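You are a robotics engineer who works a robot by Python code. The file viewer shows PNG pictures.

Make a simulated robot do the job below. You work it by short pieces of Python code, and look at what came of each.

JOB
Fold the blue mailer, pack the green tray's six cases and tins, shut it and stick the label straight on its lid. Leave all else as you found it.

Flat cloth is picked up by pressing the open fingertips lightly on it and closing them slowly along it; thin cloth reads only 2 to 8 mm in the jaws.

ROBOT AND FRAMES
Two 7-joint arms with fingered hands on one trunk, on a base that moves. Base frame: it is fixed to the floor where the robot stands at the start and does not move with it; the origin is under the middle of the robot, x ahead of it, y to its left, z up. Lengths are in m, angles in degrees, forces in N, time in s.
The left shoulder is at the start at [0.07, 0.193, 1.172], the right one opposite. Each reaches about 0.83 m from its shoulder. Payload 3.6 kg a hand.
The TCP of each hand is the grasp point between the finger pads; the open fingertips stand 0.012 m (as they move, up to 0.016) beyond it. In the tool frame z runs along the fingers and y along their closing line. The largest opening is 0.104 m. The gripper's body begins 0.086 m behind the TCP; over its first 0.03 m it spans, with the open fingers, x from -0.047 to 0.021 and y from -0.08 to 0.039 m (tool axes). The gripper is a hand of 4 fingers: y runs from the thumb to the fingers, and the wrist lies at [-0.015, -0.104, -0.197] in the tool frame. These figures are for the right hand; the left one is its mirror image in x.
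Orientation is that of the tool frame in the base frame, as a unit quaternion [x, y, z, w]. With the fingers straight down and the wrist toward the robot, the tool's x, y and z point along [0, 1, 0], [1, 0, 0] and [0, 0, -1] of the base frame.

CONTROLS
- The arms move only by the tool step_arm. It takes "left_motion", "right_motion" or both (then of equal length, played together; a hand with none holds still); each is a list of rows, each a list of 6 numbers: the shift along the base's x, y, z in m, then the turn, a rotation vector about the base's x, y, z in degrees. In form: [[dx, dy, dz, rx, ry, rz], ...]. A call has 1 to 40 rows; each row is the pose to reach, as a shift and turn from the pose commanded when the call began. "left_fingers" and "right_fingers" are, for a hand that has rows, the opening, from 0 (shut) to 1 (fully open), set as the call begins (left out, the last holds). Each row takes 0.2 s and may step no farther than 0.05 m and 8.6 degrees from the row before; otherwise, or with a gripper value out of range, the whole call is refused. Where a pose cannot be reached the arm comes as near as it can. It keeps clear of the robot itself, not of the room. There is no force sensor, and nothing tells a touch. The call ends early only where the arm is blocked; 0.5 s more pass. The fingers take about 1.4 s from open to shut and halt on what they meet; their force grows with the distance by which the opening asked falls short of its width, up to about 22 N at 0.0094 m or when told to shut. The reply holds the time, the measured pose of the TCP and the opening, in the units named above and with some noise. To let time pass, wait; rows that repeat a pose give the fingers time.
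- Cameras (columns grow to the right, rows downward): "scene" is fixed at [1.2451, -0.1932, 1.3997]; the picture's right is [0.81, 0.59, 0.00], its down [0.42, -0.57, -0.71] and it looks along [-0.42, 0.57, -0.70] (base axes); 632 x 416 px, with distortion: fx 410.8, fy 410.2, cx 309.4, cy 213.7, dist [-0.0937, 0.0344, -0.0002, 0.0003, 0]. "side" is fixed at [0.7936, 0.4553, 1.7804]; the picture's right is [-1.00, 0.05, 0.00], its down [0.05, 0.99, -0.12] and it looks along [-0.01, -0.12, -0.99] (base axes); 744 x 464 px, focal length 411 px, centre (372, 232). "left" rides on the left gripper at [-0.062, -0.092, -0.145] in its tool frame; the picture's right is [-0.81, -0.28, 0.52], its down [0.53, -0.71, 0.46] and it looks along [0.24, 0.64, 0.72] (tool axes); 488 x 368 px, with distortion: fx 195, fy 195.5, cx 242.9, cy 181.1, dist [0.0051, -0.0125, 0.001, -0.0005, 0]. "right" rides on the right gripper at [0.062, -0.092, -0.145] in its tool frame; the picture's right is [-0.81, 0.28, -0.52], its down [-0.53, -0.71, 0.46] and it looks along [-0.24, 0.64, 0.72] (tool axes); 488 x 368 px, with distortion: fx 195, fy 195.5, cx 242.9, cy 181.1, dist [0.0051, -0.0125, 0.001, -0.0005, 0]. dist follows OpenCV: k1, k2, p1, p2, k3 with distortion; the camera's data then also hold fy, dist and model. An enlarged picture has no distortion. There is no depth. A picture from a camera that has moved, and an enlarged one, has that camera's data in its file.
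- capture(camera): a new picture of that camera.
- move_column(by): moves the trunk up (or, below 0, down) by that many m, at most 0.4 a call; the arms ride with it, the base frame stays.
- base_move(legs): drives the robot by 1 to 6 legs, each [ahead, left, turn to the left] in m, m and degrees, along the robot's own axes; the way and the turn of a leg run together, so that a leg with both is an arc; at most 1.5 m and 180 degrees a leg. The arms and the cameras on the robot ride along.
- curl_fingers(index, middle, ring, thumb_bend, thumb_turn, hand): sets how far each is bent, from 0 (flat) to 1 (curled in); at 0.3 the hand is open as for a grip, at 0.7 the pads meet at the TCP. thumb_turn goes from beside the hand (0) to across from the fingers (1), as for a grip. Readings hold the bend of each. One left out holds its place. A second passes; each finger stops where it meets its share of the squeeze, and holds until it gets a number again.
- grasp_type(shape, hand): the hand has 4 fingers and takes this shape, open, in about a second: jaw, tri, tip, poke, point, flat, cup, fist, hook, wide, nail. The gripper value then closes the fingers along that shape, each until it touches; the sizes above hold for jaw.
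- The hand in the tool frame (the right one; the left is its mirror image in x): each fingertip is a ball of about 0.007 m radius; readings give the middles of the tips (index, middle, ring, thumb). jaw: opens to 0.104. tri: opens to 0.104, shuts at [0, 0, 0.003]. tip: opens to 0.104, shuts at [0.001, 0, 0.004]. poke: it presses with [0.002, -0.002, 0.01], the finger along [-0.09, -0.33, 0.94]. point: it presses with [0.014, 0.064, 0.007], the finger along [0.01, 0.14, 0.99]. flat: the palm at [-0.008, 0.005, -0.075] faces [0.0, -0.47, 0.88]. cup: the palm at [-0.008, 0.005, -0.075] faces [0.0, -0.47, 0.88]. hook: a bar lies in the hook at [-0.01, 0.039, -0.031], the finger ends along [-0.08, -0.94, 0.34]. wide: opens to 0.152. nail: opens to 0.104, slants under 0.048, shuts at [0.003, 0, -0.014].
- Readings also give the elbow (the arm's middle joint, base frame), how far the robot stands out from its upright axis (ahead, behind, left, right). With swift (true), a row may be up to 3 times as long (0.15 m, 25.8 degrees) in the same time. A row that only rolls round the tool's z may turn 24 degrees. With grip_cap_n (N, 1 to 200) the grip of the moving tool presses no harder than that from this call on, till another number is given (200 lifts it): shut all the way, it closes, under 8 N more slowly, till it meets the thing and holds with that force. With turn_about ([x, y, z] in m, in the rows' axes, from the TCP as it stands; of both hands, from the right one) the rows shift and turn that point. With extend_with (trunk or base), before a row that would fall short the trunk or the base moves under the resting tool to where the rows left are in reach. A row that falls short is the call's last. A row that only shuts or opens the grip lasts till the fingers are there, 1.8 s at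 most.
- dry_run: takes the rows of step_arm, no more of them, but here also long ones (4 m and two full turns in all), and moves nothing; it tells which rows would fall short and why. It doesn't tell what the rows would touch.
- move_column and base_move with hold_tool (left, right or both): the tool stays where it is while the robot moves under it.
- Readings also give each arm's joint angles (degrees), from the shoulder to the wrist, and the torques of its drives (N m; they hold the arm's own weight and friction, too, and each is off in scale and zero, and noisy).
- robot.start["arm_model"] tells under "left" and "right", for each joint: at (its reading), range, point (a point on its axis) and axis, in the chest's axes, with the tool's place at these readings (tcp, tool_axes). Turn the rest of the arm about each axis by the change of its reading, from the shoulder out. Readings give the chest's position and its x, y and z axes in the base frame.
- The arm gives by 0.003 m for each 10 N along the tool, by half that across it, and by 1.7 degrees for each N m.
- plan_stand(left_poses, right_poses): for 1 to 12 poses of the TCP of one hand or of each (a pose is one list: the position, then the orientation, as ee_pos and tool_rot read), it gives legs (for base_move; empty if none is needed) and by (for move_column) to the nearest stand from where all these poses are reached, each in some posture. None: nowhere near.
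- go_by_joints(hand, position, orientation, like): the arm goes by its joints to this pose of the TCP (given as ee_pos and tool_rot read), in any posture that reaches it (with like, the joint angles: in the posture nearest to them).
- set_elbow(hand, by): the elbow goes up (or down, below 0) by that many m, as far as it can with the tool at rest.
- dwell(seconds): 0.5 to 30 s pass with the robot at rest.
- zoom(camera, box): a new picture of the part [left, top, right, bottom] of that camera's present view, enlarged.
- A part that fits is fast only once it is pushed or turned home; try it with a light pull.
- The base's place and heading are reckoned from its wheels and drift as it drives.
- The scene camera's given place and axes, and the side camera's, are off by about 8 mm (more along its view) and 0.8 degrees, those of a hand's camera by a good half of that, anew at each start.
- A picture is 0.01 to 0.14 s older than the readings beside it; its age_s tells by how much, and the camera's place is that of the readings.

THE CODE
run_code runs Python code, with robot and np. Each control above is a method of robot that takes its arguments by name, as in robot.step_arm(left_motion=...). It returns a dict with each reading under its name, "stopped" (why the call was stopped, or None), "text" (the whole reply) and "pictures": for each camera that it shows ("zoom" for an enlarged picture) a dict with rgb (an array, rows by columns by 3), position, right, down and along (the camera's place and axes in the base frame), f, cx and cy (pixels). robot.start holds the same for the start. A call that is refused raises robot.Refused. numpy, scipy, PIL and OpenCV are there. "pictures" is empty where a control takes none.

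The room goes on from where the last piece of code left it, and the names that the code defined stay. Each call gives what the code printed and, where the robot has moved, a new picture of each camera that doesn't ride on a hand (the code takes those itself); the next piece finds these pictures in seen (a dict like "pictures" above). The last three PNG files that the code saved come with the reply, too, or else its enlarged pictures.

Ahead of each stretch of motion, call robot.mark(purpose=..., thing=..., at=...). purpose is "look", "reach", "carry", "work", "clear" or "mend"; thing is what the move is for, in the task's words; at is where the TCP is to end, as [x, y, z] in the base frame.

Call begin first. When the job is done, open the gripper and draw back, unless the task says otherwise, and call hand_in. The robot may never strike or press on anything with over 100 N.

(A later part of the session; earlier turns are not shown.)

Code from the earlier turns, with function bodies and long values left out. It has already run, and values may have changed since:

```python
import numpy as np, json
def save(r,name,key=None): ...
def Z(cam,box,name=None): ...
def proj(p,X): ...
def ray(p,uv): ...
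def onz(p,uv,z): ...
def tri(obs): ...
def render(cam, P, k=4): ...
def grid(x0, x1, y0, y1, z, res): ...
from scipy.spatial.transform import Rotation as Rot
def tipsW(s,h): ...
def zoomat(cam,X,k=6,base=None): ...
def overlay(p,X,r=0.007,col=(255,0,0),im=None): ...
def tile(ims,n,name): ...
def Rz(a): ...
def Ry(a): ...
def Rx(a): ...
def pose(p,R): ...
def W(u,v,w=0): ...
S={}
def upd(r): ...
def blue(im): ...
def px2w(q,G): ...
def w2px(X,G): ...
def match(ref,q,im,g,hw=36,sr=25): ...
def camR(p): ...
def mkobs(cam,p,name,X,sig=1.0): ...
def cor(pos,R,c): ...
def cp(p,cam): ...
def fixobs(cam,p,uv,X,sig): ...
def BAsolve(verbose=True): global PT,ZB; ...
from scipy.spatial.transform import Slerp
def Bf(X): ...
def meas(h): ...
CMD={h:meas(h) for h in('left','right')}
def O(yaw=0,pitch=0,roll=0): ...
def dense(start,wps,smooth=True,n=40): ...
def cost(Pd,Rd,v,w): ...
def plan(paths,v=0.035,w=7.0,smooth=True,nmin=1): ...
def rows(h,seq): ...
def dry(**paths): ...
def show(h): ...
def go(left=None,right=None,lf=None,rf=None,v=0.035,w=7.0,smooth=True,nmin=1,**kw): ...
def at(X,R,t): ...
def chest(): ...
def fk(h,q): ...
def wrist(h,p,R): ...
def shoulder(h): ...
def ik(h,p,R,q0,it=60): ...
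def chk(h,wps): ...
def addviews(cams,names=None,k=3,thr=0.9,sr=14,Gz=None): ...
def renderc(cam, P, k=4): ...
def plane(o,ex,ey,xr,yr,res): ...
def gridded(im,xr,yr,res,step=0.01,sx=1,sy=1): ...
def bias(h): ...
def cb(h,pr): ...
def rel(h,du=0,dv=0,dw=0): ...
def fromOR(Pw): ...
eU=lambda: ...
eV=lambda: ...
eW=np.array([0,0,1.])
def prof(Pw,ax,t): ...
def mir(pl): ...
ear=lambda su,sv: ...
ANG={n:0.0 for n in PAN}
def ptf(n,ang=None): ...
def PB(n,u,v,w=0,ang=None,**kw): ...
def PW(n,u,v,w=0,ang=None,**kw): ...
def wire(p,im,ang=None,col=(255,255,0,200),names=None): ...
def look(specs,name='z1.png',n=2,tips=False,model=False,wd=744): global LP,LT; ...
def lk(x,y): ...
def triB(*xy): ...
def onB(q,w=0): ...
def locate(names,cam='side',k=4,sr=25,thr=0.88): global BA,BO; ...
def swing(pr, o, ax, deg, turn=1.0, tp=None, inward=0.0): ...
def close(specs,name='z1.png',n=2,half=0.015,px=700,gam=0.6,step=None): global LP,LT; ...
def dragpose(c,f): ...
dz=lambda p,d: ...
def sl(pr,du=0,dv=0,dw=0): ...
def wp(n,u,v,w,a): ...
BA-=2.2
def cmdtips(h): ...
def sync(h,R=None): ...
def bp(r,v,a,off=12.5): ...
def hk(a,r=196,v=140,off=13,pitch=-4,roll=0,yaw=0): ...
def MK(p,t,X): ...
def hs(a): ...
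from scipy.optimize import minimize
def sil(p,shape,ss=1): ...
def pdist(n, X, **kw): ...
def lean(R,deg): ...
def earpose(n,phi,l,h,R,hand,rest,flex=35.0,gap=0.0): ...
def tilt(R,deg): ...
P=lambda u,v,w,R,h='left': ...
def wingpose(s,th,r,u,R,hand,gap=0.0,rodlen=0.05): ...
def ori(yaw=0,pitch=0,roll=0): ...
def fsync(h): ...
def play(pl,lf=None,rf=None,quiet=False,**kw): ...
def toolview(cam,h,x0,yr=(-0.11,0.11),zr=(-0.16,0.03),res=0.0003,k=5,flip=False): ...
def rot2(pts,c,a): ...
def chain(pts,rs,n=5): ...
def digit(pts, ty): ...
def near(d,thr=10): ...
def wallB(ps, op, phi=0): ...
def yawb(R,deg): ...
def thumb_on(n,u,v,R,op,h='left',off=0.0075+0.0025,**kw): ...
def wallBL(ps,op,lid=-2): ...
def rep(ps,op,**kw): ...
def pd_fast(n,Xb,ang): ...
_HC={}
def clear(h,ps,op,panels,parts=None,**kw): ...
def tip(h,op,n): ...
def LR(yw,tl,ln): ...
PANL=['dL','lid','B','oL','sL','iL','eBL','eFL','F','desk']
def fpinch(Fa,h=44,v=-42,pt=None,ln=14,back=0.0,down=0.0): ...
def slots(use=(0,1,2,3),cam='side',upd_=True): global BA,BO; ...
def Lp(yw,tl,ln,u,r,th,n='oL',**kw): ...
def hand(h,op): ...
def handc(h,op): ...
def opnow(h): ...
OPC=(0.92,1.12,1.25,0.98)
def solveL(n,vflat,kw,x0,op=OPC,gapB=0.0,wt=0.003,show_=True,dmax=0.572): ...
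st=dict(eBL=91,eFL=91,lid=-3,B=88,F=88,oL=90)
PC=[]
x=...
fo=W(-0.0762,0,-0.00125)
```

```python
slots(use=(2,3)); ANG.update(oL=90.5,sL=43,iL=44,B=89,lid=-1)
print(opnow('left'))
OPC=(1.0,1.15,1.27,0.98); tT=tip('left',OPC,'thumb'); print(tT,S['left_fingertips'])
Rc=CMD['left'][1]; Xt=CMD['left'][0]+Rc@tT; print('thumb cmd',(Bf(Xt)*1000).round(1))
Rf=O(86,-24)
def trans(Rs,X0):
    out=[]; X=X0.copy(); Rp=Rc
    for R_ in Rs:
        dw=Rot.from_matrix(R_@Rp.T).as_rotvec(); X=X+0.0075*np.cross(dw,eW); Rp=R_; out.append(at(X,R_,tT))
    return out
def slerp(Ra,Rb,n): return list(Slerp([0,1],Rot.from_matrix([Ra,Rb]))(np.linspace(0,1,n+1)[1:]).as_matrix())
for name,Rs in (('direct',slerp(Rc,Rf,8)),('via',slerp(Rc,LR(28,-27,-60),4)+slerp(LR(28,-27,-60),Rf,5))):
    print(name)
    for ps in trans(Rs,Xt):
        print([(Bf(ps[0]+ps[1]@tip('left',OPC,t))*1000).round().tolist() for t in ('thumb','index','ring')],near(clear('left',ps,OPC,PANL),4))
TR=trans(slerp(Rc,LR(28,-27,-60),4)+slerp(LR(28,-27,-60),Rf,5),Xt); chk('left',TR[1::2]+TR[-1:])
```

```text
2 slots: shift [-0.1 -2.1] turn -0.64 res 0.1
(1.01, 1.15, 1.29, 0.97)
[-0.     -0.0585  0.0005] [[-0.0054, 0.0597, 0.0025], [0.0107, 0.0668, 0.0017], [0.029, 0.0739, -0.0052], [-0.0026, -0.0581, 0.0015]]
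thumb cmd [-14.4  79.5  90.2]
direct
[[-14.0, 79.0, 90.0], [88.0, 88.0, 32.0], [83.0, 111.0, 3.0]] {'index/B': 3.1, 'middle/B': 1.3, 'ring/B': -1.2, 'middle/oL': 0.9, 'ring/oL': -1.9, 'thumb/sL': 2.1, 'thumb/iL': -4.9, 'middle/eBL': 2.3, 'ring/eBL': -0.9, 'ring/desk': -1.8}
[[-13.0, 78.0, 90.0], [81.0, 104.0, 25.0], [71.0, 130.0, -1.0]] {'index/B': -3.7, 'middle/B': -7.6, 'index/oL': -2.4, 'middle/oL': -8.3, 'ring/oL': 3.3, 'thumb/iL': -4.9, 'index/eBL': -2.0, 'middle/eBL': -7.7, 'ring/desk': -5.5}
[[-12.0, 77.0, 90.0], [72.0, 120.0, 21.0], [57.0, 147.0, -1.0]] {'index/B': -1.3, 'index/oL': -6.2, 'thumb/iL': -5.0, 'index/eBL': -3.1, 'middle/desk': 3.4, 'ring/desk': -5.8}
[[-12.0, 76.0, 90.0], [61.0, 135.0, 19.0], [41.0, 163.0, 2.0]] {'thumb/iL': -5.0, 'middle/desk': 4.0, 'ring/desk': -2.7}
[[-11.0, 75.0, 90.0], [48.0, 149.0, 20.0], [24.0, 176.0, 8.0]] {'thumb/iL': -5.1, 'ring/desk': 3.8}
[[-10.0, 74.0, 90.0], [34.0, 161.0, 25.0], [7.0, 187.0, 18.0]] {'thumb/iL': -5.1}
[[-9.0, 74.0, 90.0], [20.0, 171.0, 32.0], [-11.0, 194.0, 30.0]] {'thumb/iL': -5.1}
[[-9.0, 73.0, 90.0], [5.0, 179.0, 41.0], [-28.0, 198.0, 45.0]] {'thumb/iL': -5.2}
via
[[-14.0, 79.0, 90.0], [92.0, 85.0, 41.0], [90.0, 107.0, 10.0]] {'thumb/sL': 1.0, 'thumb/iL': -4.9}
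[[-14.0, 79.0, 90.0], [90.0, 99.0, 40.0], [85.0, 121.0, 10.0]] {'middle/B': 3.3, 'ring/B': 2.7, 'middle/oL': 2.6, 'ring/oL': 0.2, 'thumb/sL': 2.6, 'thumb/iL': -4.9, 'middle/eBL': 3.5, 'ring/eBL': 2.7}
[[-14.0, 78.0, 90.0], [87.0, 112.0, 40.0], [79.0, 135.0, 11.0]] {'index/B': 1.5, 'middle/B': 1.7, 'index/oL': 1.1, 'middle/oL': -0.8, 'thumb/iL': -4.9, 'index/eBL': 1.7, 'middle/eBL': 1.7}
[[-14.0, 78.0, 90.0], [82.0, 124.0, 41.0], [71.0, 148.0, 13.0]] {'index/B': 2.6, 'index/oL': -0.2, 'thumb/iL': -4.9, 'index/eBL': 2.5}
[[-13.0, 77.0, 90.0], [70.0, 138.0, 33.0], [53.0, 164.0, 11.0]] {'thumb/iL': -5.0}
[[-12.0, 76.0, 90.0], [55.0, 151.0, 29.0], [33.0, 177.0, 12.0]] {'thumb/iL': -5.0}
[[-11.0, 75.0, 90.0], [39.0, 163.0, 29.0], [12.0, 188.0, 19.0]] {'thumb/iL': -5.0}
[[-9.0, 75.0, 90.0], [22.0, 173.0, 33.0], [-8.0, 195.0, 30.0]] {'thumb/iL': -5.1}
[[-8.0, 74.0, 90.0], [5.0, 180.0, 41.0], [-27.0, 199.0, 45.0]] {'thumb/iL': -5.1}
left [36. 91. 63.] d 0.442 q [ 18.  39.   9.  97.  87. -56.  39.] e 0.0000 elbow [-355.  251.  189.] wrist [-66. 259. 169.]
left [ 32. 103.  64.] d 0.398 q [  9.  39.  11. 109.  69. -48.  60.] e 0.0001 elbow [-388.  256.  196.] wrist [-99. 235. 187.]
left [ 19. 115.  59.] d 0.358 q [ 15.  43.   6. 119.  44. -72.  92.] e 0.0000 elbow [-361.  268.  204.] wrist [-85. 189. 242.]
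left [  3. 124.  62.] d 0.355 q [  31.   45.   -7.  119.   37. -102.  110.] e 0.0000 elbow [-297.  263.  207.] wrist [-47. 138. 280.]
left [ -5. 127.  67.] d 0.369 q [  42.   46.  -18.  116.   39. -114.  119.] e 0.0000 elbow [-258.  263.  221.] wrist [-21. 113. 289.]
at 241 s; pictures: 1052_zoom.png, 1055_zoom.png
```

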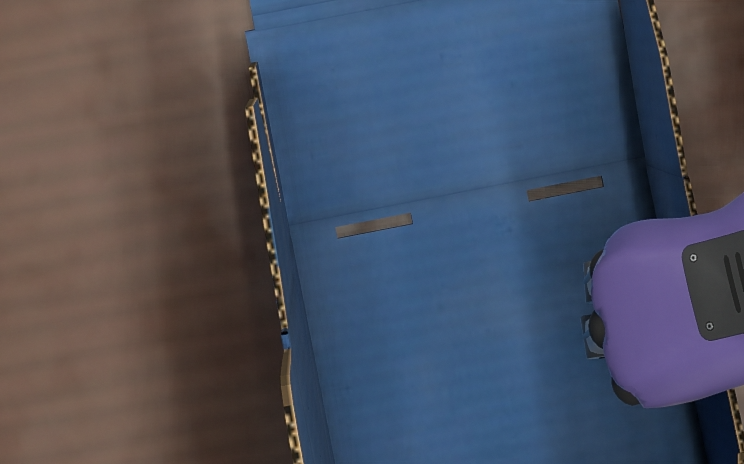

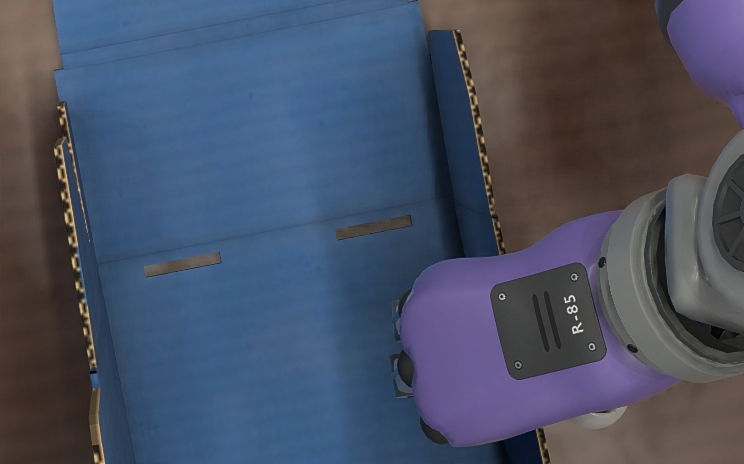

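```python
kwT=dict(sL=46,iL=47)
def best(yw,tl0,ln0):
    def c(x):
        ps=at(Xt+np.array([0,0,0]),LR(yw,x[0],x[1]),tT); d=clear('left',ps,OPC,PANL,**kwT)
        return sum(min(v-6,0)**2 for k,v in d.items() if not(k[0]=='thumb' and k[1] in('iL','sL','oL')))+0.02*((x[0]-tl0)**2+(x[1]-ln0)**2)
    r=minimize(c,[tl0,ln0],method='Nelder-Mead',options=dict(xatol=0.2,fatol=0.01)); return r.x
Rs=[]
for yw,tl,ln in ((7,-25,-68),(16,-23,-62),(26,-22,-54),(37,-22,-45),(49,-22,-35)):
    x=best(yw,tl,ln); print(yw,x.round()); Rs.append(LR(yw,*x))
Rf=tilt(O(74,-26),14)
Rs+=slerp(Rs[-1],Rf,2)
TR=trans(Rs,Xt)
for ps in TR: print([(Bf(ps[0]+ps[1]@tip('left',OPC,t))*1000).round().tolist() for t in ('thumb','index','ring')],near(clear('left',ps,OPC,PANL,**kwT),5))
Rf2=tilt(O(78,-16),16)
end=at(W(-0.012,0.1015,0.048),Rf2,tT)
chk('left',TR[2:]+[end])
pl=plan({'left':TR+[end]},v=0.02,w=7); print(len(pl['left']),robot.dry_run(left_motion=rows('left',pl['left']))['text'][:300])
```

```text
7 [-25. -68.]
16 [-22. -62.]
26 [-17. -54.]
37 [-22. -45.]
49 [-22. -35.]
[[-15.0, 79.0, 90.0], [94.0, 89.0, 45.0], [92.0, 111.0, 15.0]] {'thumb/sL': 2.7, 'thumb/iL': -1.1}
[[-15.0, 78.0, 90.0], [92.0, 105.0, 50.0], [89.0, 130.0, 22.0]] {'thumb/iL': -1.1}
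[[-15.0, 77.0, 90.0], [89.0, 122.0, 59.0], [83.0, 151.0, 35.0]] {'index/oL': 4.1, 'thumb/iL': -1.0}
[[-14.0, 76.0, 90.0], [77.0, 138.0, 49.0], [64.0, 168.0, 29.0]] {'thumb/iL': -1.0}
[[-13.0, 75.0, 90.0], [63.0, 155.0, 48.0], [44.0, 183.0, 33.0]] {'thumb/iL': -0.9}
[[-12.0, 75.0, 90.0], [50.0, 165.0, 46.0], [26.0, 193.0, 37.0]] {'thumb/iL': -0.9}
[[-11.0, 74.0, 90.0], [35.0, 173.0, 47.0], [8.0, 199.0, 44.0]] {'thumb/iL': -0.8}
left [ 35. 102.  73.] d 0.383 q [  9.  40.  11. 112.  62. -48.  56.] e 0.0000 elbow [-388.  257.  197.] wrist [-100.  223.  202.]
left [ 29. 109.  69.] d 0.359 q [ 11.  39.  10. 118.  46. -60.  74.] e 0.0001 elbow [-382.  255.  194.] wrist [-100.  200.  227.]
left [ 22. 117.  69.] d 0.336 q [ 14.  38.   7. 124.  33. -74.  87.] e 0.0000 elbow [-369.  250.  188.] wrist [-98. 169. 249.]
left [ 16. 121.  68.] d 0.332 q [ 21.  39.   1. 124.  28. -89.  95.] e 0.0000 elbow [-340.  248.  187.] wrist [-82. 145. 268.]
left [  9. 125.  69.] d 0.338 q [  29.   39.   -5.  123.   25. -103.  100.] e 0.0000 elbow [-306.  242.  187.] wrist [-61. 122. 281.]
left [  4. 157.  36.] d 0.342 q [ 23.  39.  -8. 122.  11. -98. 106.] e 0.0000 elbow [-333.  244.  184.] wrist [-80. 115. 239.]
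14 every row is in reach
left fingertips at the last pose, as now bent (base frame): [[0.671, 0.873, 0.766], [0.656, 0.881, 0.76], [0.638, 0.891, 0.761], [0.653, 0.759, 0.791]]
at 241 s; pictures: scene, side
```

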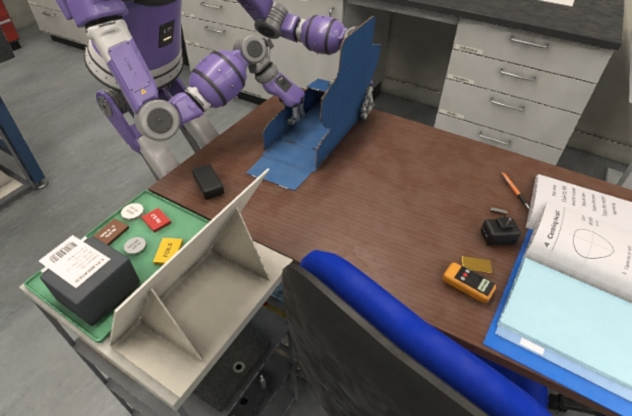

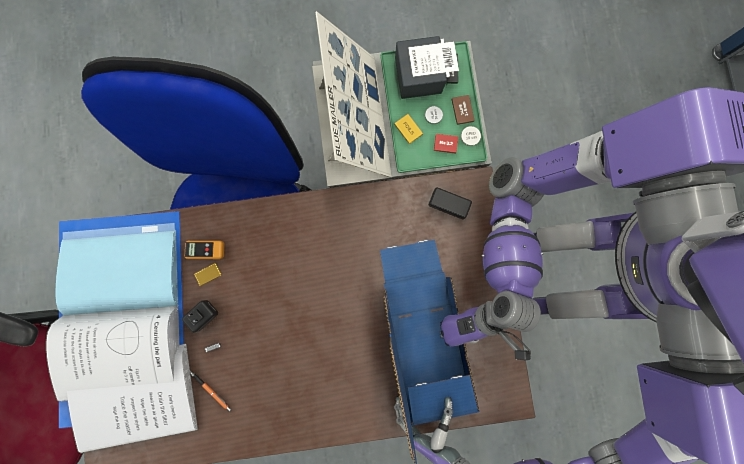

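```python
Rs=[LR(7,-24,-68),LR(16,-21,-62),LR(26,-18,-54),LR(37,-19,-45),LR(49,-21,-35)]; Rs+=slerp(Rs[-1],Rf,2)
TR=trans(Rs,Xt)
go(left=TR,v=0.02,w=6.5)
ANG.update(sL=45,iL=46)
look([('scene',W(0.02,0.06,0.07),4),('side',W(0.02,0.1,0.05),4),('left',W(0,0.1,0.05),1),('right',W(0.0,0.1,0.07),1.5)],tips=True,model=True)
```

```text
left tcp [  8.9 123.8  70.6] err [-0.2 -1.   1.3] 1.2 deg open 0.1035 tips [[33.8, 171.7, 47.6], [21.1, 183.9, 42.0], [5.5, 197.7, 41.3], [-11.2, 72.5, 91.4]] 
   q [29.2, 35.9, -3.2, 123.4, 22.5, -105.1, 98.0] tau [6.36, 6.16, 3.2, 4.56, -0.3, 0.11, -0.06] elbow [-307.  230.  176.]
at 244 s; pictures: scene, side, z1.png
```

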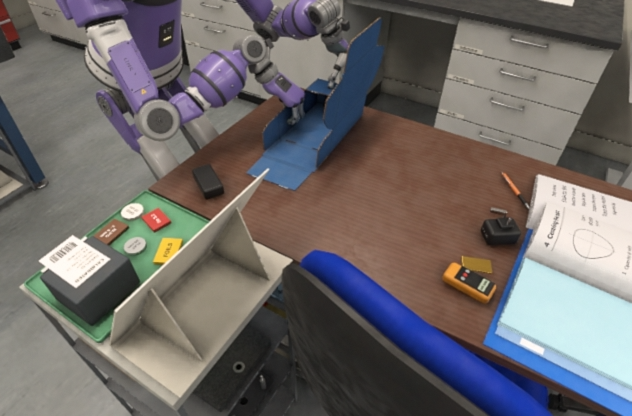

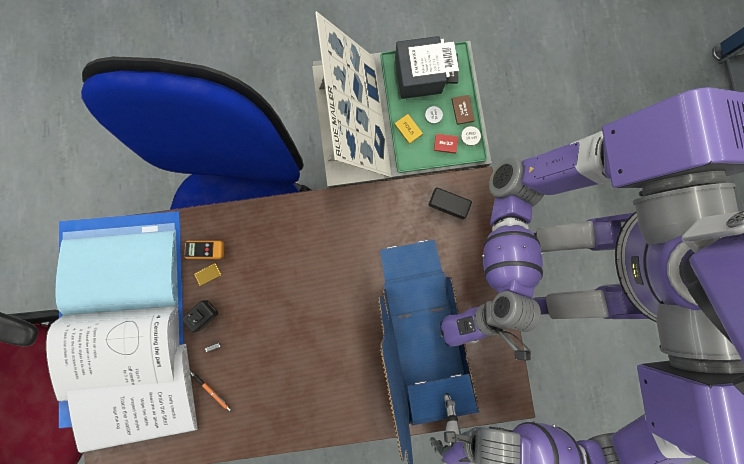

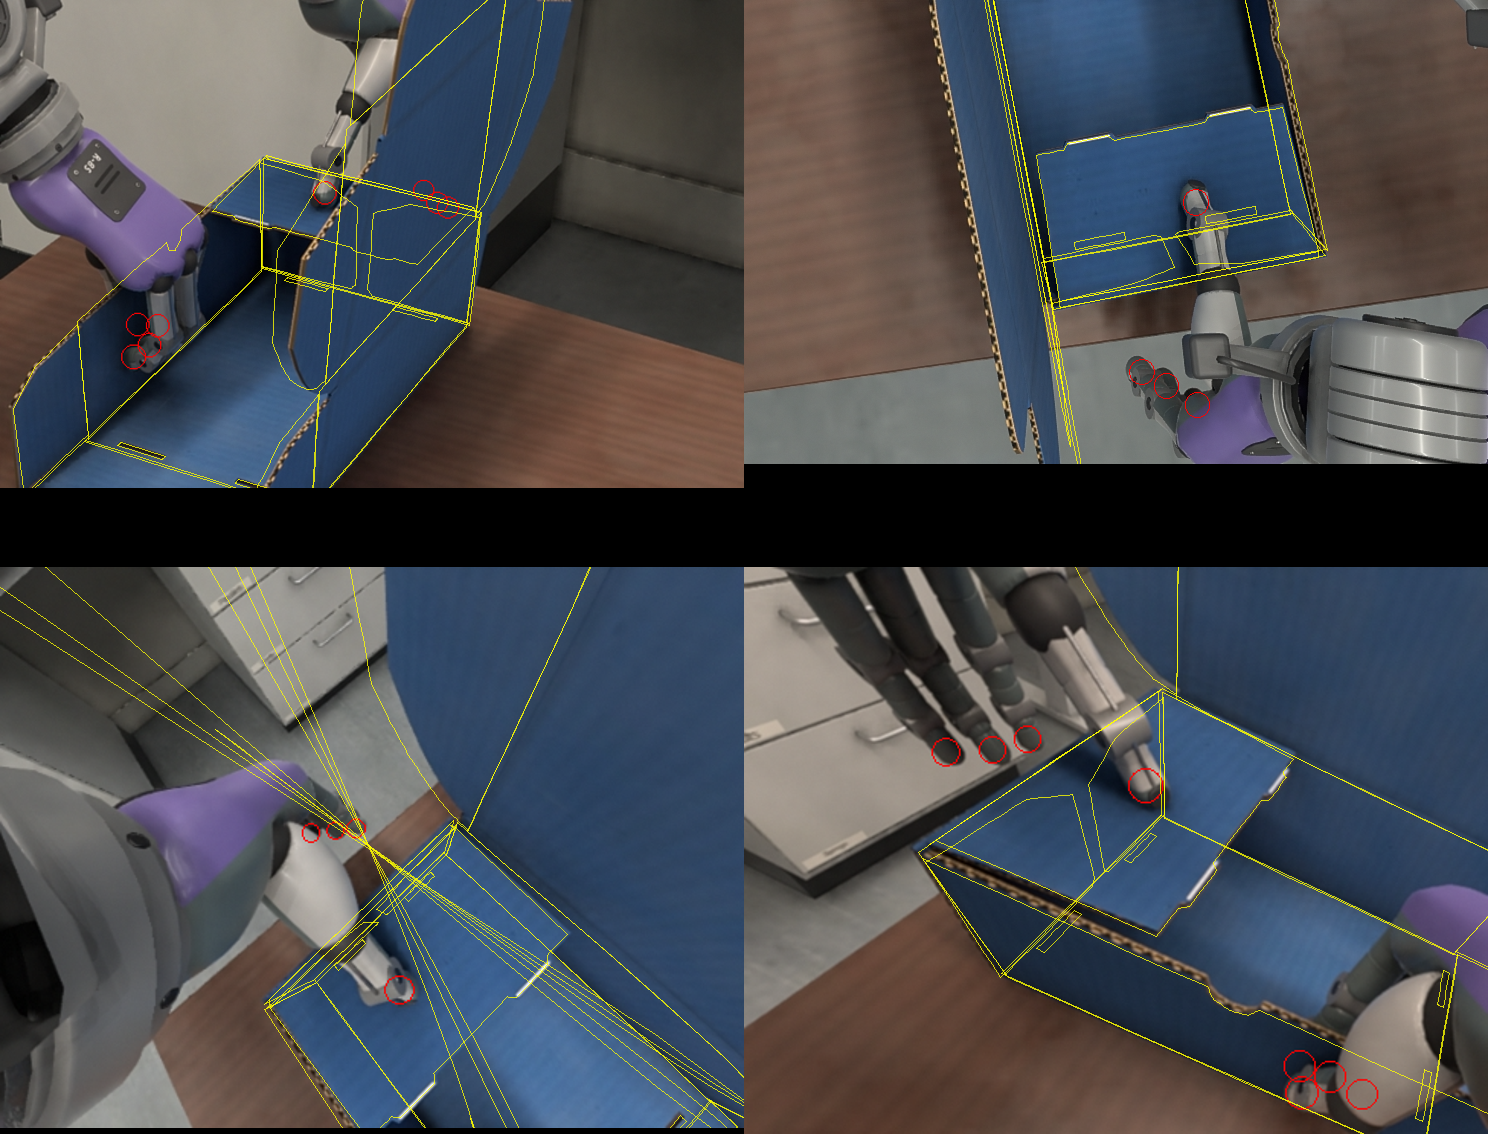

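```python
ANG.update(B=85,lid=-2,oL=90,sL=45,iL=46)
pm=meas('left'); ops=[]
for i,n in enumerate(('index','middle','ring')):
    for o in np.arange(0.6,-0.5,-0.01):
        op=[0.5,0.5,0.5,0.98]; op[i]=round(o,2)
        if clear('left',pm,tuple(op),['oL'],[n])[(n,'oL')]<0: break
    ops.append(round(o,2))
print(ops)
OPD=(ops[0],ops[1],ops[2],0.98)
print([(Bf(pm[0]+pm[1]@tip('left',OPD,t))*1000).round().tolist() for t in ('thumb','index','middle','ring')])
def psi_of(ps,op,h='left',s='L',th=90):
    for psi in np.arange(80,181,1.):
        d=clear(h,ps,op,['i'+s,'s'+s],['thumb'],**{'o'+s:th,'s'+s:psi/2,'i'+s:psi/2})
        X=Bf(np.array([ps[0]+ps[1]@tip(h,op,'thumb')])); q=pd_fast('i'+s,X,{**ANG,'o'+s:th,'s'+s:psi/2,'i'+s:psi/2})[1][0]
        if d[('thumb','i'+s)]>=-0.2 and q[2]<0: return psi,{k[1]:round(v,1) for k,v in d.items()},q.round()
    return None
def backed(R_,u,w,op):
    # middle fingertip at u,w, slid in v till the fingers touch the outer wall
    for v in np.arange(0.15,0.11,-0.0003):
        ps=at(W(u,v,w),R_,tip('left',op,'middle')); d=clear('left',ps,op,['oL'],['index','middle','ring'],oL=90)
        if min(d.values())<0: return ps,{k[0]:round(x,1) for k,x in d.items()}
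for yw,pt,tl,w in ((74,-26,14,0.055),(76,-22,14,0.045),(78,-17,14,0.037),(80,-12,13,0.032),(80,-8,12,0.034)):
    ps,d=backed(tilt(O(yw,pt),tl),-0.012,w,OPD); print((yw,pt,tl,w),d,(Bf(ps[0]+ps[1]@tip('left',OPD,'thumb'))*1000).round(),psi_of(ps,OPD),near(clear('left',ps,OPD,['desk','oL','sL'],sL=70,iL=70),6))
    chk('left',[ps])
pR,RR=meas('right'); print('R cam',Bf(pR+RR@np.array([0.062,-0.092,-0.145])),'R wrist',Bf(wrist('right',pR,RR)))
```

```text
[np.float64(-0.01), np.float64(-0.13), np.float64(-0.3)]
[[-10.0, 73.0, 92.0], [17.0, 126.0, 66.0], [-1.0, 126.0, 66.0], [-20.0, 126.0, 73.0]]
(74, -26, 14, 0.055) {'index': np.float64(-0.3), 'middle': np.float64(-0.1), 'ring': np.float64(0.2)} [-22.  73.  80.] (np.float64(109.0), {'iL': np.float64(0.4), 'sL': np.float64(19.1)}, array([-22., 244., -10.])) {'index/oL': -0.3, 'middle/oL': -0.1, 'ring/oL': 0.2}
left [ -2. 124.  59.] d 0.333 q [  26.   36.   -3.  124.   22. -103.   98.] e 0.0000 elbow [-322.  232.  177.] wrist [-72. 121. 271.]
(76, -22, 14, 0.045) {'index': np.float64(1.5), 'middle': np.float64(0.8), 'ring': np.float64(-0.3)} [-20.  72.  67.] (np.float64(124.0), {'iL': np.float64(0.0), 'sL': np.float64(12.1)}, array([-20., 248., -10.])) {'index/oL': 1.5, 'middle/oL': 0.8, 'ring/oL': -0.3}
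left [ -2. 125.  49.] d 0.333 q [  25.   35.   -6.  124.   16. -103.  101.] e 0.0000 elbow [-323.  227.  173.] wrist [-75. 107. 259.]
(78, -17, 14, 0.037) {'index': np.float64(4.0), 'middle': np.float64(2.3), 'ring': np.float64(-0.3)} [-17.  72.  54.] (np.float64(136.0), {'iL': np.float64(0.5), 'sL': np.float64(7.3)}, array([-17., 254., -11.])) {'index/oL': 4.0, 'middle/oL': 2.3, 'ring/oL': -0.3}
left [ -2. 127.  41.] d 0.335 q [  26.   35.  -10.  124.    9. -104.  104.] e 0.0000 elbow [-322.  222.  170.] wrist [-78.  89. 248.]
(80, -12, 13, 0.032) {'index': np.float64(6.4), 'middle': np.float64(3.8), 'ring': np.float64(-0.2)} [-14.  72.  45.] (np.float64(143.0), {'iL': np.float64(0.7), 'sL': np.float64(5.6)}, array([-14., 259., -11.])) {'middle/oL': 3.8, 'ring/oL': -0.2, 'thumb/sL': 5.5}
left [ -2. 128.  36.] d 0.340 q [  28.   34.  -14.  123.    3. -107.  107.] e 0.0000 elbow [-315.  215.  167.] wrist [-75.  71. 239.]
(80, -8, 12, 0.034) {'index': np.float64(7.2), 'middle': np.float64(4.4), 'ring': np.float64(-0.3)} [-13.  72.  43.] (np.float64(144.0), {'iL': np.float64(0.6), 'sL': np.float64(8.2)}, array([-13., 260., -11.])) {'middle/oL': 4.4, 'ring/oL': -0.3}
left [ -2. 129.  38.] d 0.343 q [  30.   34.  -18.  122.   -1. -110.  108.] e 0.0000 elbow [-306.  213.  167.] wrist [-73.  57. 237.]
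R cam [-0.15   -0.0167  0.2028] R wrist [-0.1579 -0.104   0.2357]
at 244 s; pictures: none, as the robot has not moved
```

```python
r=upd(robot.curl_fingers(index=0.7,middle=0.7,ring=0.7,hand='left')); print(opnow('left'),S['left_bend'],S['left_fingertips']); show('left')
OPD=(0.0,0.0,0.0,0.98); DS=[]
for yw,pt,tl,w in ((77,-24,14,0.054),(81,-20,13,0.044),(85,-16,13,0.035)):
    ps,d=backed(tilt(O(yw,pt),tl),-0.008,w,OPD); DS.append(ps); print((yw,pt,tl,w),d,(Bf(ps[0]+ps[1]@tip('left',OPD,'thumb'))*1000).round(),psi_of(ps,OPD))
pl=plan({'left':DS},v=0.01,w=4); t=robot.dry_run(left_motion=rows('left',pl['left']))['text']; print(t[:150])
look([('scene',W(0.02,0.06,0.07),4),('right',W(0.0,0.1,0.07),1.5)],tips=True,model=True)
```

```text
(0.12, 0.48, 0.45, 0.99) [0.59, 0.49, 0.51, 0.38, 0.99] [[-0.0059, 0.0133, 0.0076], [0.0123, 0.032, 0.0062], [0.0299, 0.0305, 0.0032], [0.0007, -0.0589, 0.0007]]
left tcp [  8.7 123.6  70.6] err [-0.4 -1.2  1.3] 0.9 deg open 0.0582 tips [[19.6, 130.4, 60.3], [8.7, 152.0, 50.4], [-8.6, 156.6, 49.5], [-11.6, 72.3, 91.2]] 
   q [29.2, 35.9, -3.1, 123.4, 22.6, -105.0, 97.8] tau [5.79, 6.51, 3.53, 4.68, -0.43, 0.18, -0.01] elbow [-307.  230.  176.]
(77, -24, 14, 0.054) {'index': np.float64(-0.0), 'middle': np.float64(3.8), 'ring': np.float64(9.1)} [-18.  71.  82.] (np.float64(105.0), {'iL': np.float64(0.3), 'sL': np.float64(22.9)}, array([-18., 247., -10.]))
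(81, -20, 13, 0.044) {'index': np.float64(-0.1), 'middle': np.float64(2.6), 'ring': np.float64(6.5)} [-12.  68.  69.] (np.float64(119.0), {'iL': np.float64(0.5), 'sL': np.float64(17.6)}, array([-12., 251., -10.]))
(85, -16, 13, 0.035) {'index': np.float64(-0.1), 'middle': np.float64(1.4), 'ring': np.float64(3.9)} [-7. 65. 57.] (np.float64(129.0), {'iL': np.float64(0.6), 'sL': np.float64(13.8)}, array([ -7., 258., -11.]))
every row is in reach
left fingertips at the last pose, as now bent (base frame): [[0.667, 0.792, 0.777], [0.65, 0.808, 0.767], [0.631, 0.807, 0.768],
at 245 s; pictures: scene, side, z1.png
```

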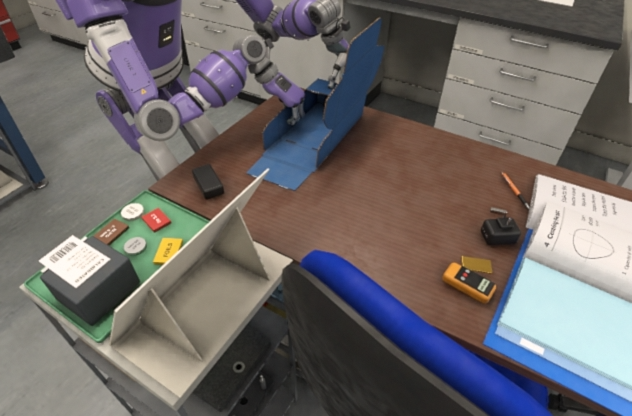

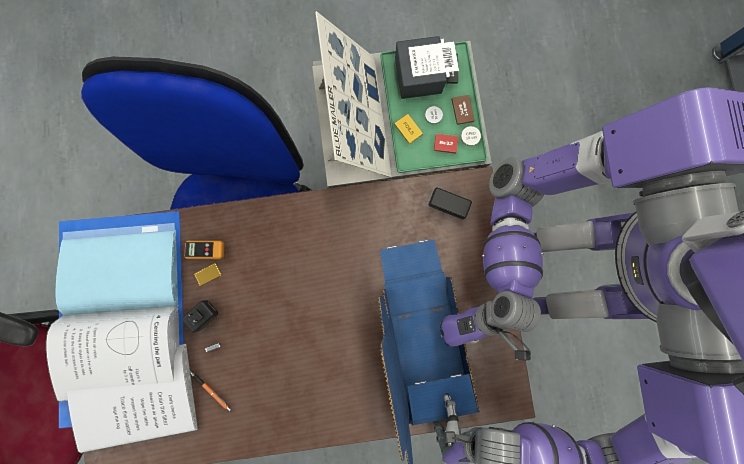

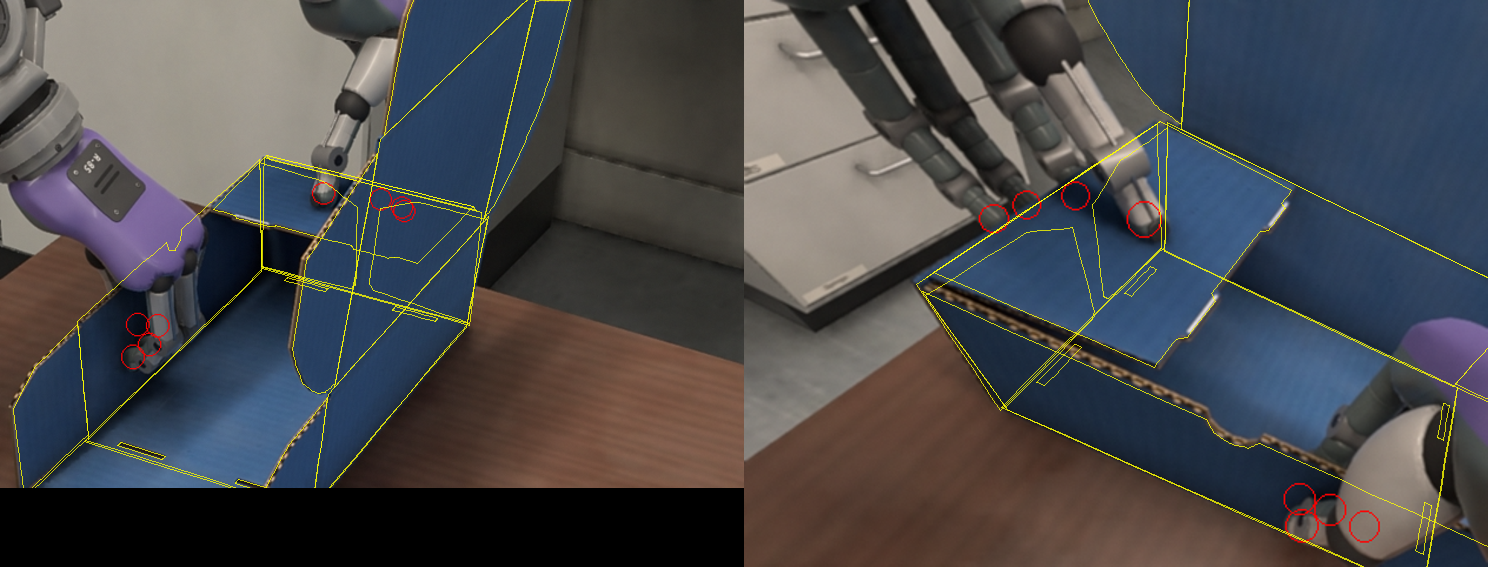

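```python
r=upd(robot.dwell(seconds=0.8)); print(opnow('left'),S['left_bend'],S['left_fingertips'])
play(pl)
print(opnow('left'),S['left_bend'])
ANG.update(sL=64,iL=65)
look([('scene',W(0.02,0.06,0.07),4),('side',W(0.02,0.1,0.05),4),('left',W(0,0.1,0.05),1),('right',W(0.0,0.1,0.07),1.5)],tips=True,model=True)
```

```text
(0.12, 0.03, 0.02, 0.99) [0.59, 0.68, 0.7, 0.38, 1.0] [[-0.0059, 0.0133, 0.0076], [0.0113, 0.0086, 0.0046], [0.0269, 0.0081, 0.0003], [0.0007, -0.0589, 0.0007]]
left tcp [ -0.3 121.3  43.7] err [-1.2  0.1  0.9] 0.9 deg open 0.0589 tips [[8.8, 131.5, 34.6], [-9.7, 128.7, 35.1], [-25.2, 131.0, 35.1], [-8.7, 64.7, 57.7]] 
   q [28.8, 31.2, -10.7, 123.0, 6.7, -109.7, 109.3] tau [5.5, 4.6, 3.06, 5.0, -0.44, 0.09, 0.01] elbow [-310.  206.  160.]
(0.12, 0.02, 0.02, 0.99) [0.59, 0.7, 0.7, 0.38, 1.0]
at 247 s; pictures: scene, side, z1.png
```

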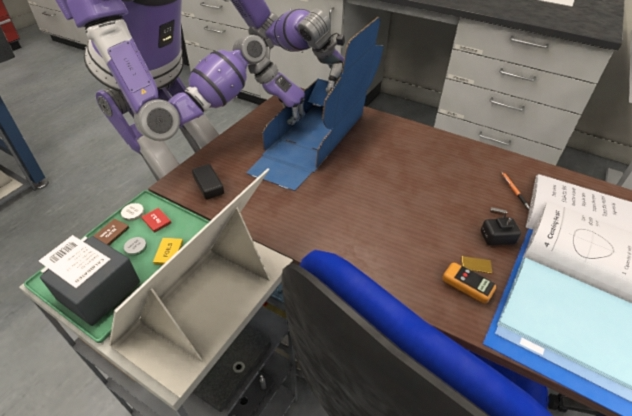

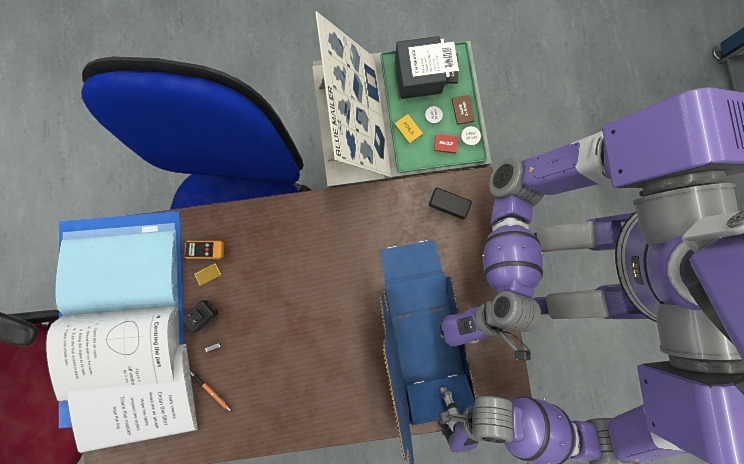

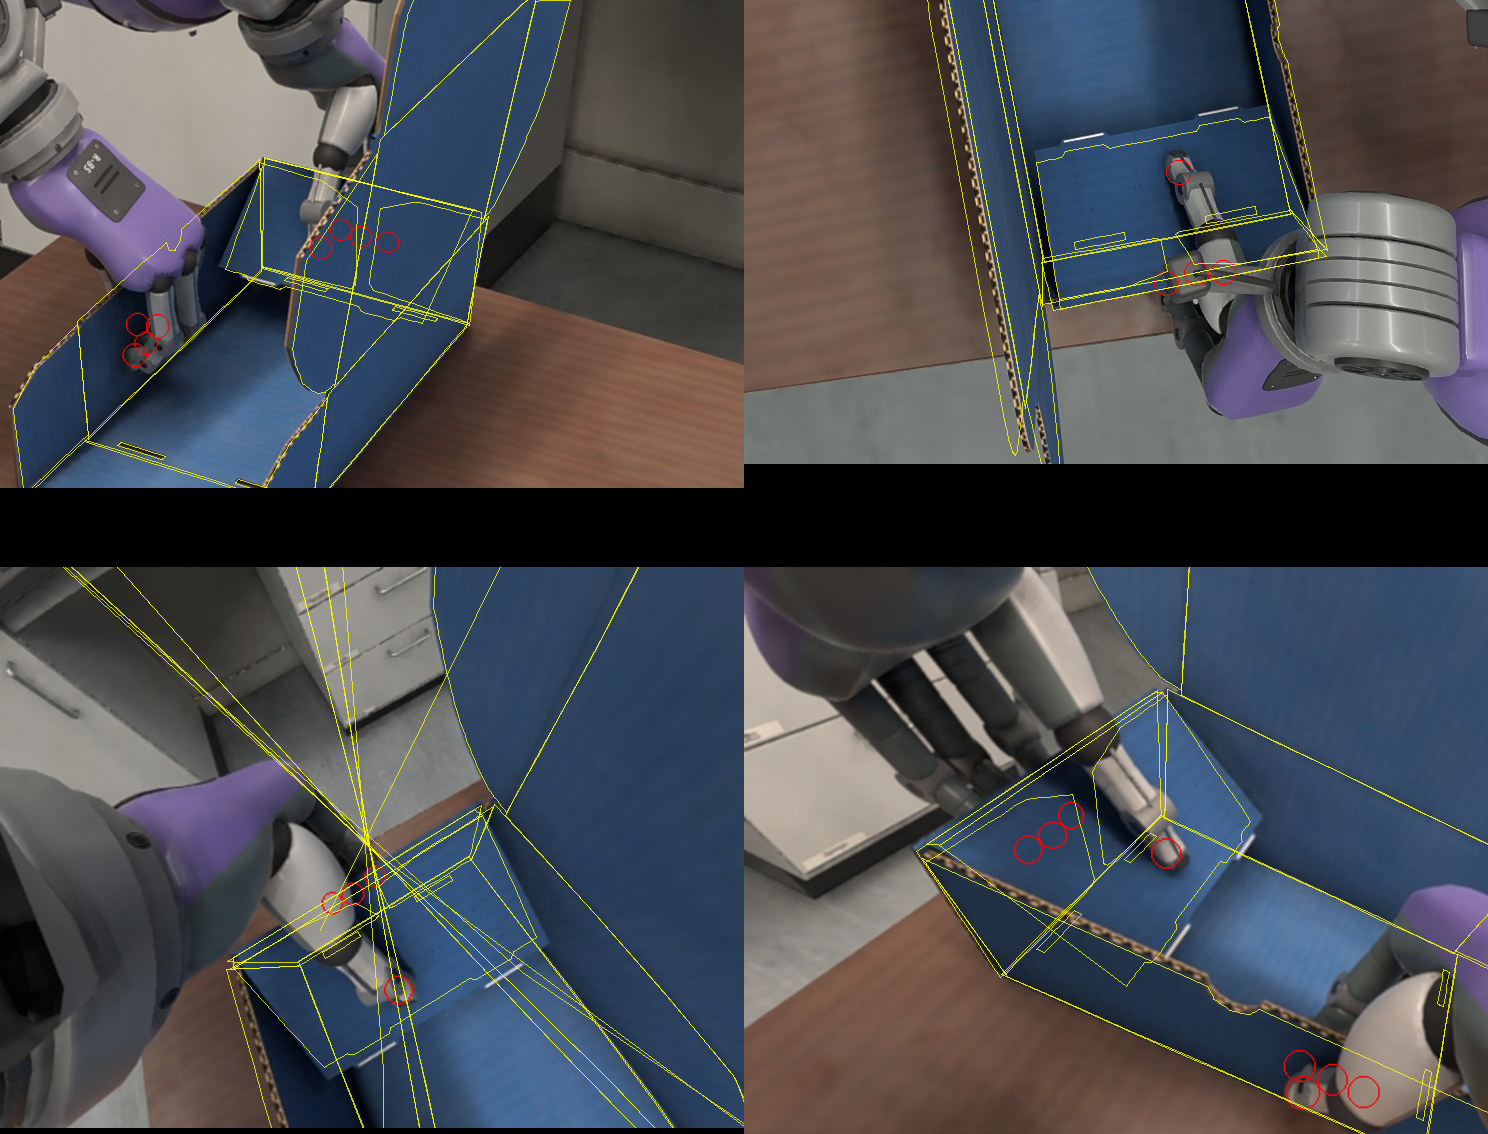

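```python
OPD=(0.12,0.02,0.02,0.99)
for yw,pt,tl,w in ((84,-5,18,0.048),(80,-5,20,0.048),(86,-4,22,0.048)):
    ps,d=backed(tilt(O(yw,pt),tl),-0.008,w,OPD); print((yw,pt,tl,w),d,(Bf(ps[0]+ps[1]@tip('left',OPD,'thumb'))*1000).round(),psi_of(ps,OPD)); chk('left',[ps])
    for o in np.arange(0.6,0,-0.02):
        dd=clear('left',ps,(0.12,0.02,0.02,round(o,2)),['iL','sL'],['thumb'],oL=90,sL=90,iL=90)
        if min(dd.values())<0: X=ps[0]+ps[1]@tip('left',(0.12,0.02,0.02,round(o,2)),'thumb'); print('  thumb op',round(o,2),dd,(Bf(X)*1000).round(1)); break
    print('  ',robot.dry_run(left_motion=rows('left',plan({'left':[ps]},v=0.01,w=4)['left']))['text'][:80])
```

```text
(84, -5, 18, 0.048) {'index': np.float64(3.2), 'middle': np.float64(-0.1), 'ring': np.float64(2.0)} [-7. 59. 58.] (np.float64(124.0), {'iL': np.float64(0.4), 'sL': np.float64(28.2)}, array([ -7., 263., -10.]))
left [  0. 118.  56.] d 0.328 q [  30.   31.  -21.  125.   -8. -113.  114.] e 0.0000 elbow [-306.  201.  160.] wrist [-86.  33. 244.]
  thumb op 0.14 {('thumb', 'iL'): np.float64(-0.010814733782527952), ('thumb', 'sL'): np.float64(3.3408553896366886)} [ -0.4 102.5  52.2]
   every row is in reach
left fingertips at the last pose, as now bent (base frame)
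(80, -5, 20, 0.048) {'index': np.float64(1.9), 'middle': np.float64(-0.1), 'ring': np.float64(3.1)} [-12.  59.  57.] (np.float64(125.0), {'iL': np.float64(0.2), 'sL': np.float64(27.7)}, array([-12., 264., -10.]))
left [ -1. 117.  56.] d 0.321 q [  28.   33.  -22.  127.  -10. -109.  113.] e 0.0000 elbow [-316.  210.  163.] wrist [-99.  34. 239.]
  thumb op 0.12 {('thumb', 'iL'): np.float64(-0.5046567269810449), ('thumb', 'sL'): np.float64(3.0509977493360356)} [ -1.9 103.   52. ]
   every row is in reach
left fingertips at the last pose, as now bent (base frame)
(86, -4, 22, 0.048) {'index': np.float64(3.8), 'middle': np.float64(-0.1), 'ring': np.float64(1.3)} [-5. 59. 58.] (np.float64(124.0), {'iL': np.float64(0.2), 'sL': np.float64(28.3)}, array([ -5., 263., -10.]))
left [ -0. 118.  56.] d 0.324 q [  28.   31.  -21.  126.  -12. -111.  117.] e 0.0000 elbow [-316.  199.  157.] wrist [-96.  29. 237.]
  thumb op 0.14 {('thumb', 'iL'): np.float64(-0.2990385663095765), ('thumb', 'sL'): np.float64(3.578649976600932)} [  0.2 102.8  52.7]
   every row is in reach
left fingertips at the last pose, as now bent (base frame)
at 247 s; pictures: scene, side
```

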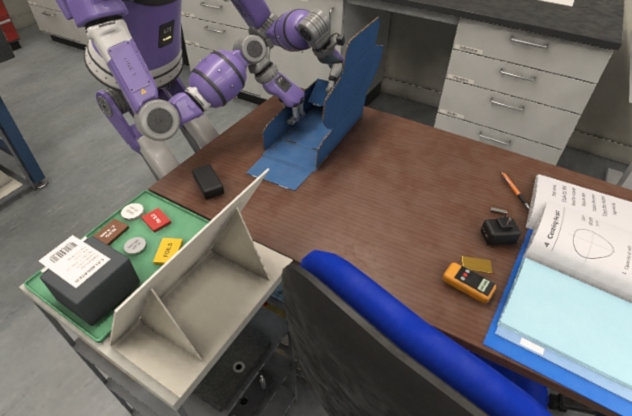

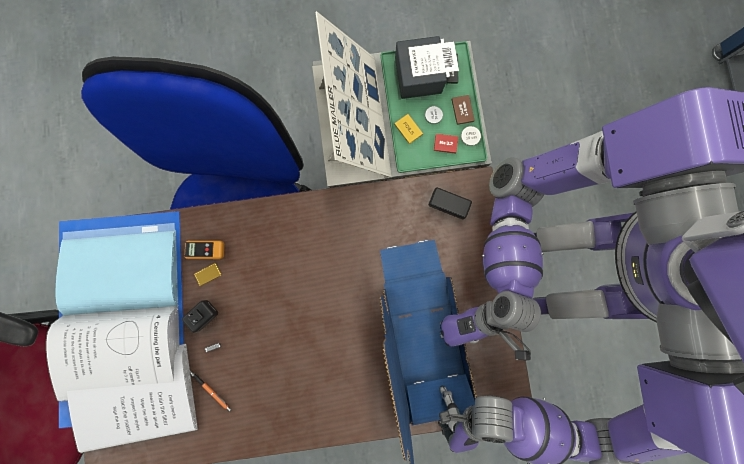

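```python
ps,d=backed(tilt(O(83,-5),19),-0.008,0.043,OPD)
MK('work',"blue mailer: press the left inner wall home",ps)
go(left=[ps],v=0.01,w=4)
play({'left':[CMD['left']]},lf=0.0)
print(opnow('left'),S['left_bend'])
ANG.update(sL=88,iL=88)
look([('scene',W(0.0,0.1,0.04),6),('side',W(0.02,0.1,0.05),5),('left',W(0,0.1,0.02),1.5),('right',W(0.0,0.1,0.05),1.8)],tips=True,model=False)
```

```text
left tcp [ -0.1 116.7  51.7] err [ 0.  -0.7  0.9] 1.0 deg open 0.0588 tips [[9.7, 128.5, 45.9], [-7.0, 125.5, 43.1], [-24.1, 127.6, 42.1], [-8.3, 58.4, 53.4]] 
   q [28.9, 31.9, -21.3, 125.5, -9.5, -110.8, 115.0] tau [5.89, 4.1, 2.62, 5.51, -0.41, 0.5, 0.07] elbow [-312.  204.  158.]
left tcp [  1.7 122.7  52. ] err [1.9 5.3 1.2] 1.3 deg open 0.0066 tips [[9.0, 122.0, 50.5], [-7.5, 122.7, 45.6], [-23.0, 124.7, 44.5], [-1.2, 94.5, 50.1]] 
   q [29.0, 32.1, -21.2, 125.1, -9.8, -110.7, 115.1] tau [5.15, 0.69, -0.95, 7.97, 1.61, 0.49, -0.19] elbow [-312.  207.  158.]
(-0.13, -0.15, -0.15, 0.4) [0.7, 0.72, 0.72, 0.55, 1.0]
at 251 s; pictures: scene, side, z1.png
```

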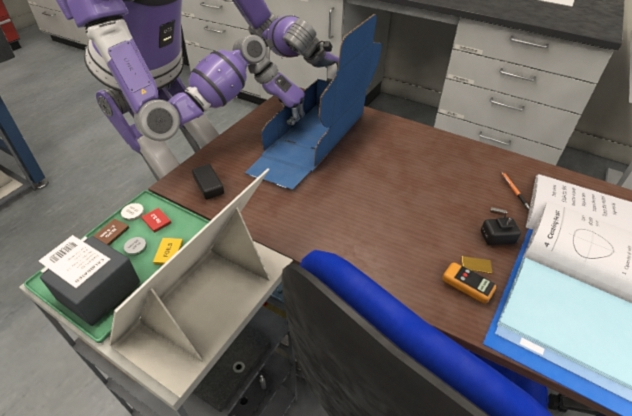

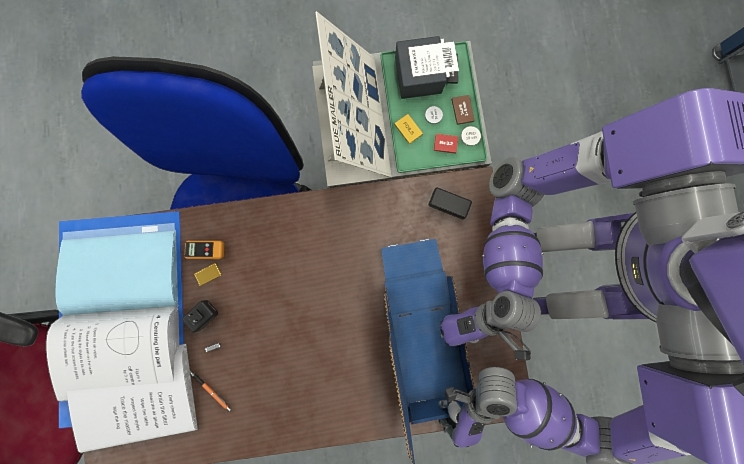

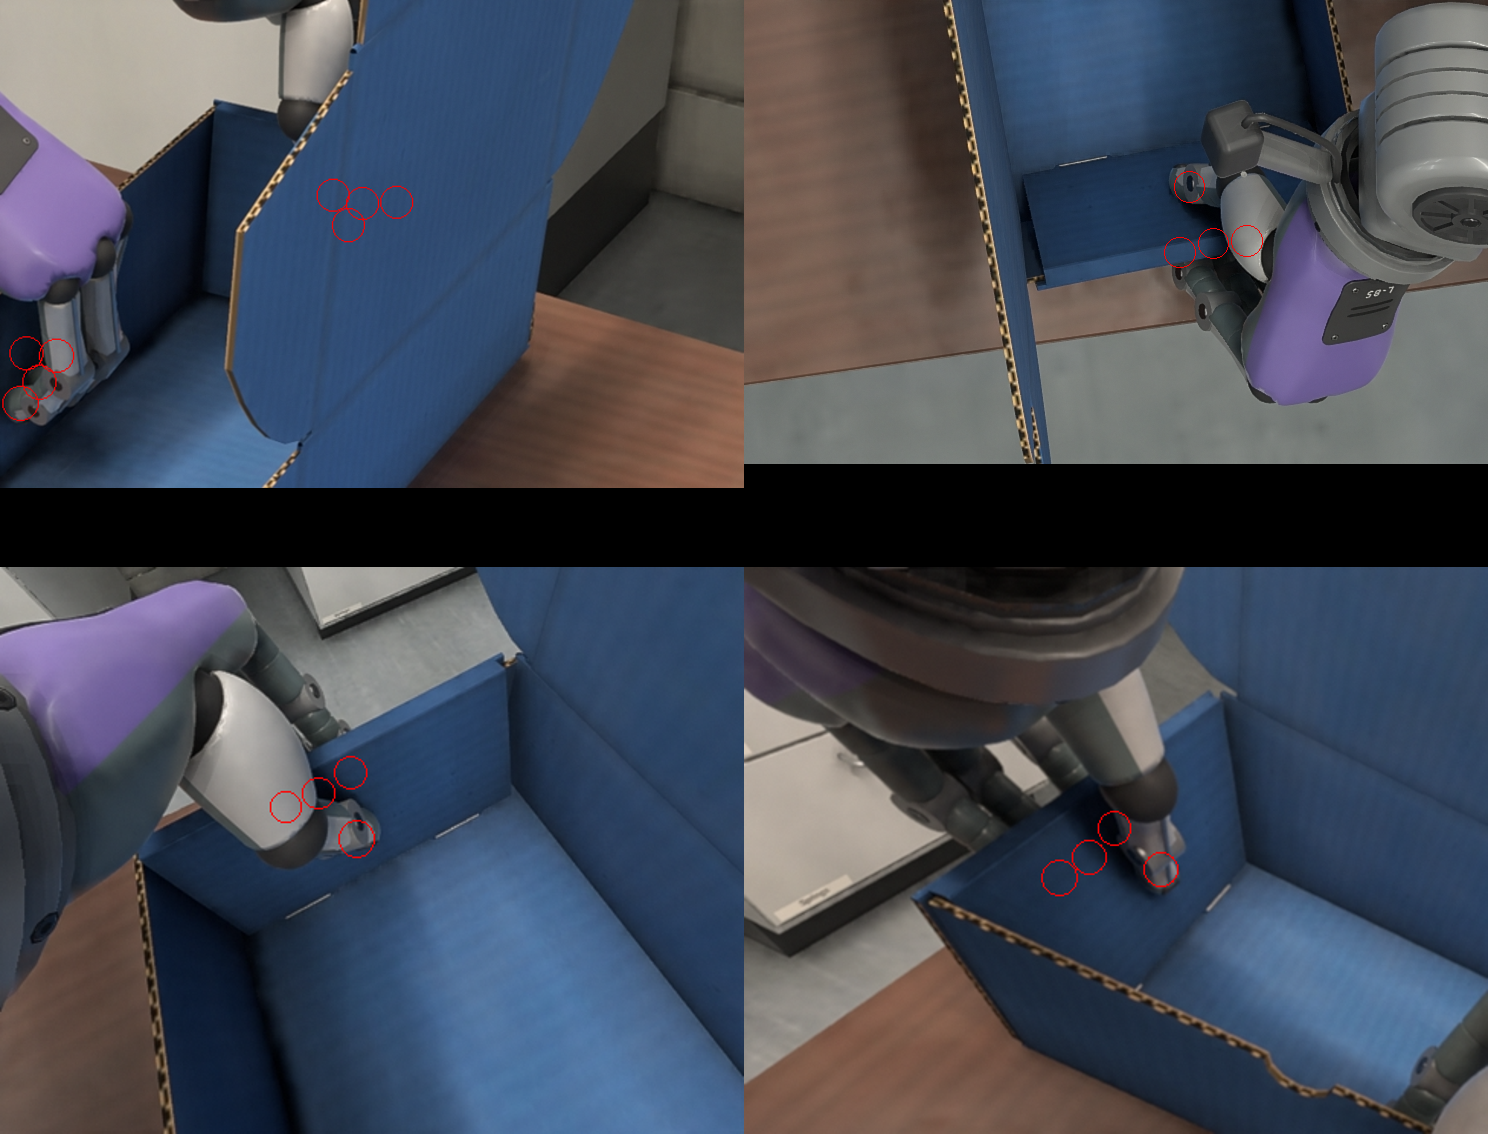

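```python
def force(h,tau0,X=None):
    q=S[h+'_joint angles']; p,R,pts,axs=fk(h,q); X=p if X is None else X
    J=np.cross(axs,X-pts); dt=np.array(S[h+'_joint torques'])-np.array(tau0); wgt=np.array([1,1,1,1,3,3,3.])
    F_=np.linalg.lstsq(J*wgt[:,None],dt*wgt,rcond=None)[0]
    return (Rz(-BA)@F_).round(1)   # force the hand exerts, box axes
print('L',force('left',[5.89,4.1,2.62,5.51,-0.41,0.5,0.07])); show('right')
slots(use=(2,3),upd_=False)
look([('left',W(-0.04,0.105,0.0),5),('left',W(0.04,0.105,0.0),5),('side',W(0.04,0.105,0.02),6),('right',W(0.04,0.105,0.0),6)],tips=False,model=False)
```

```text
L [ -6.8 -10.3   2.9]
right tcp [-74.  -41.5  37.6] err [-1.5 -1.6  1.7] 0.4 deg open 0.0 tips [[-72.5, -35.5, 34.7], [-70.9, -52.3, 31.8], [-69.9, -69.4, 31.4], [-83.7, -40.8, 35.4]] 
   q [51.6, 8.6, -67.8, 114.0, 1.6, -90.6, 71.9] tau [4.92, -4.21, 2.73, 4.8, -0.05, 1.27, 0.02] elbow [-253. -363.  147.]
2 slots: shift [ 0.3 -2.9] turn -0.77 res 0.1
at 252 s; pictures: z1.png
```

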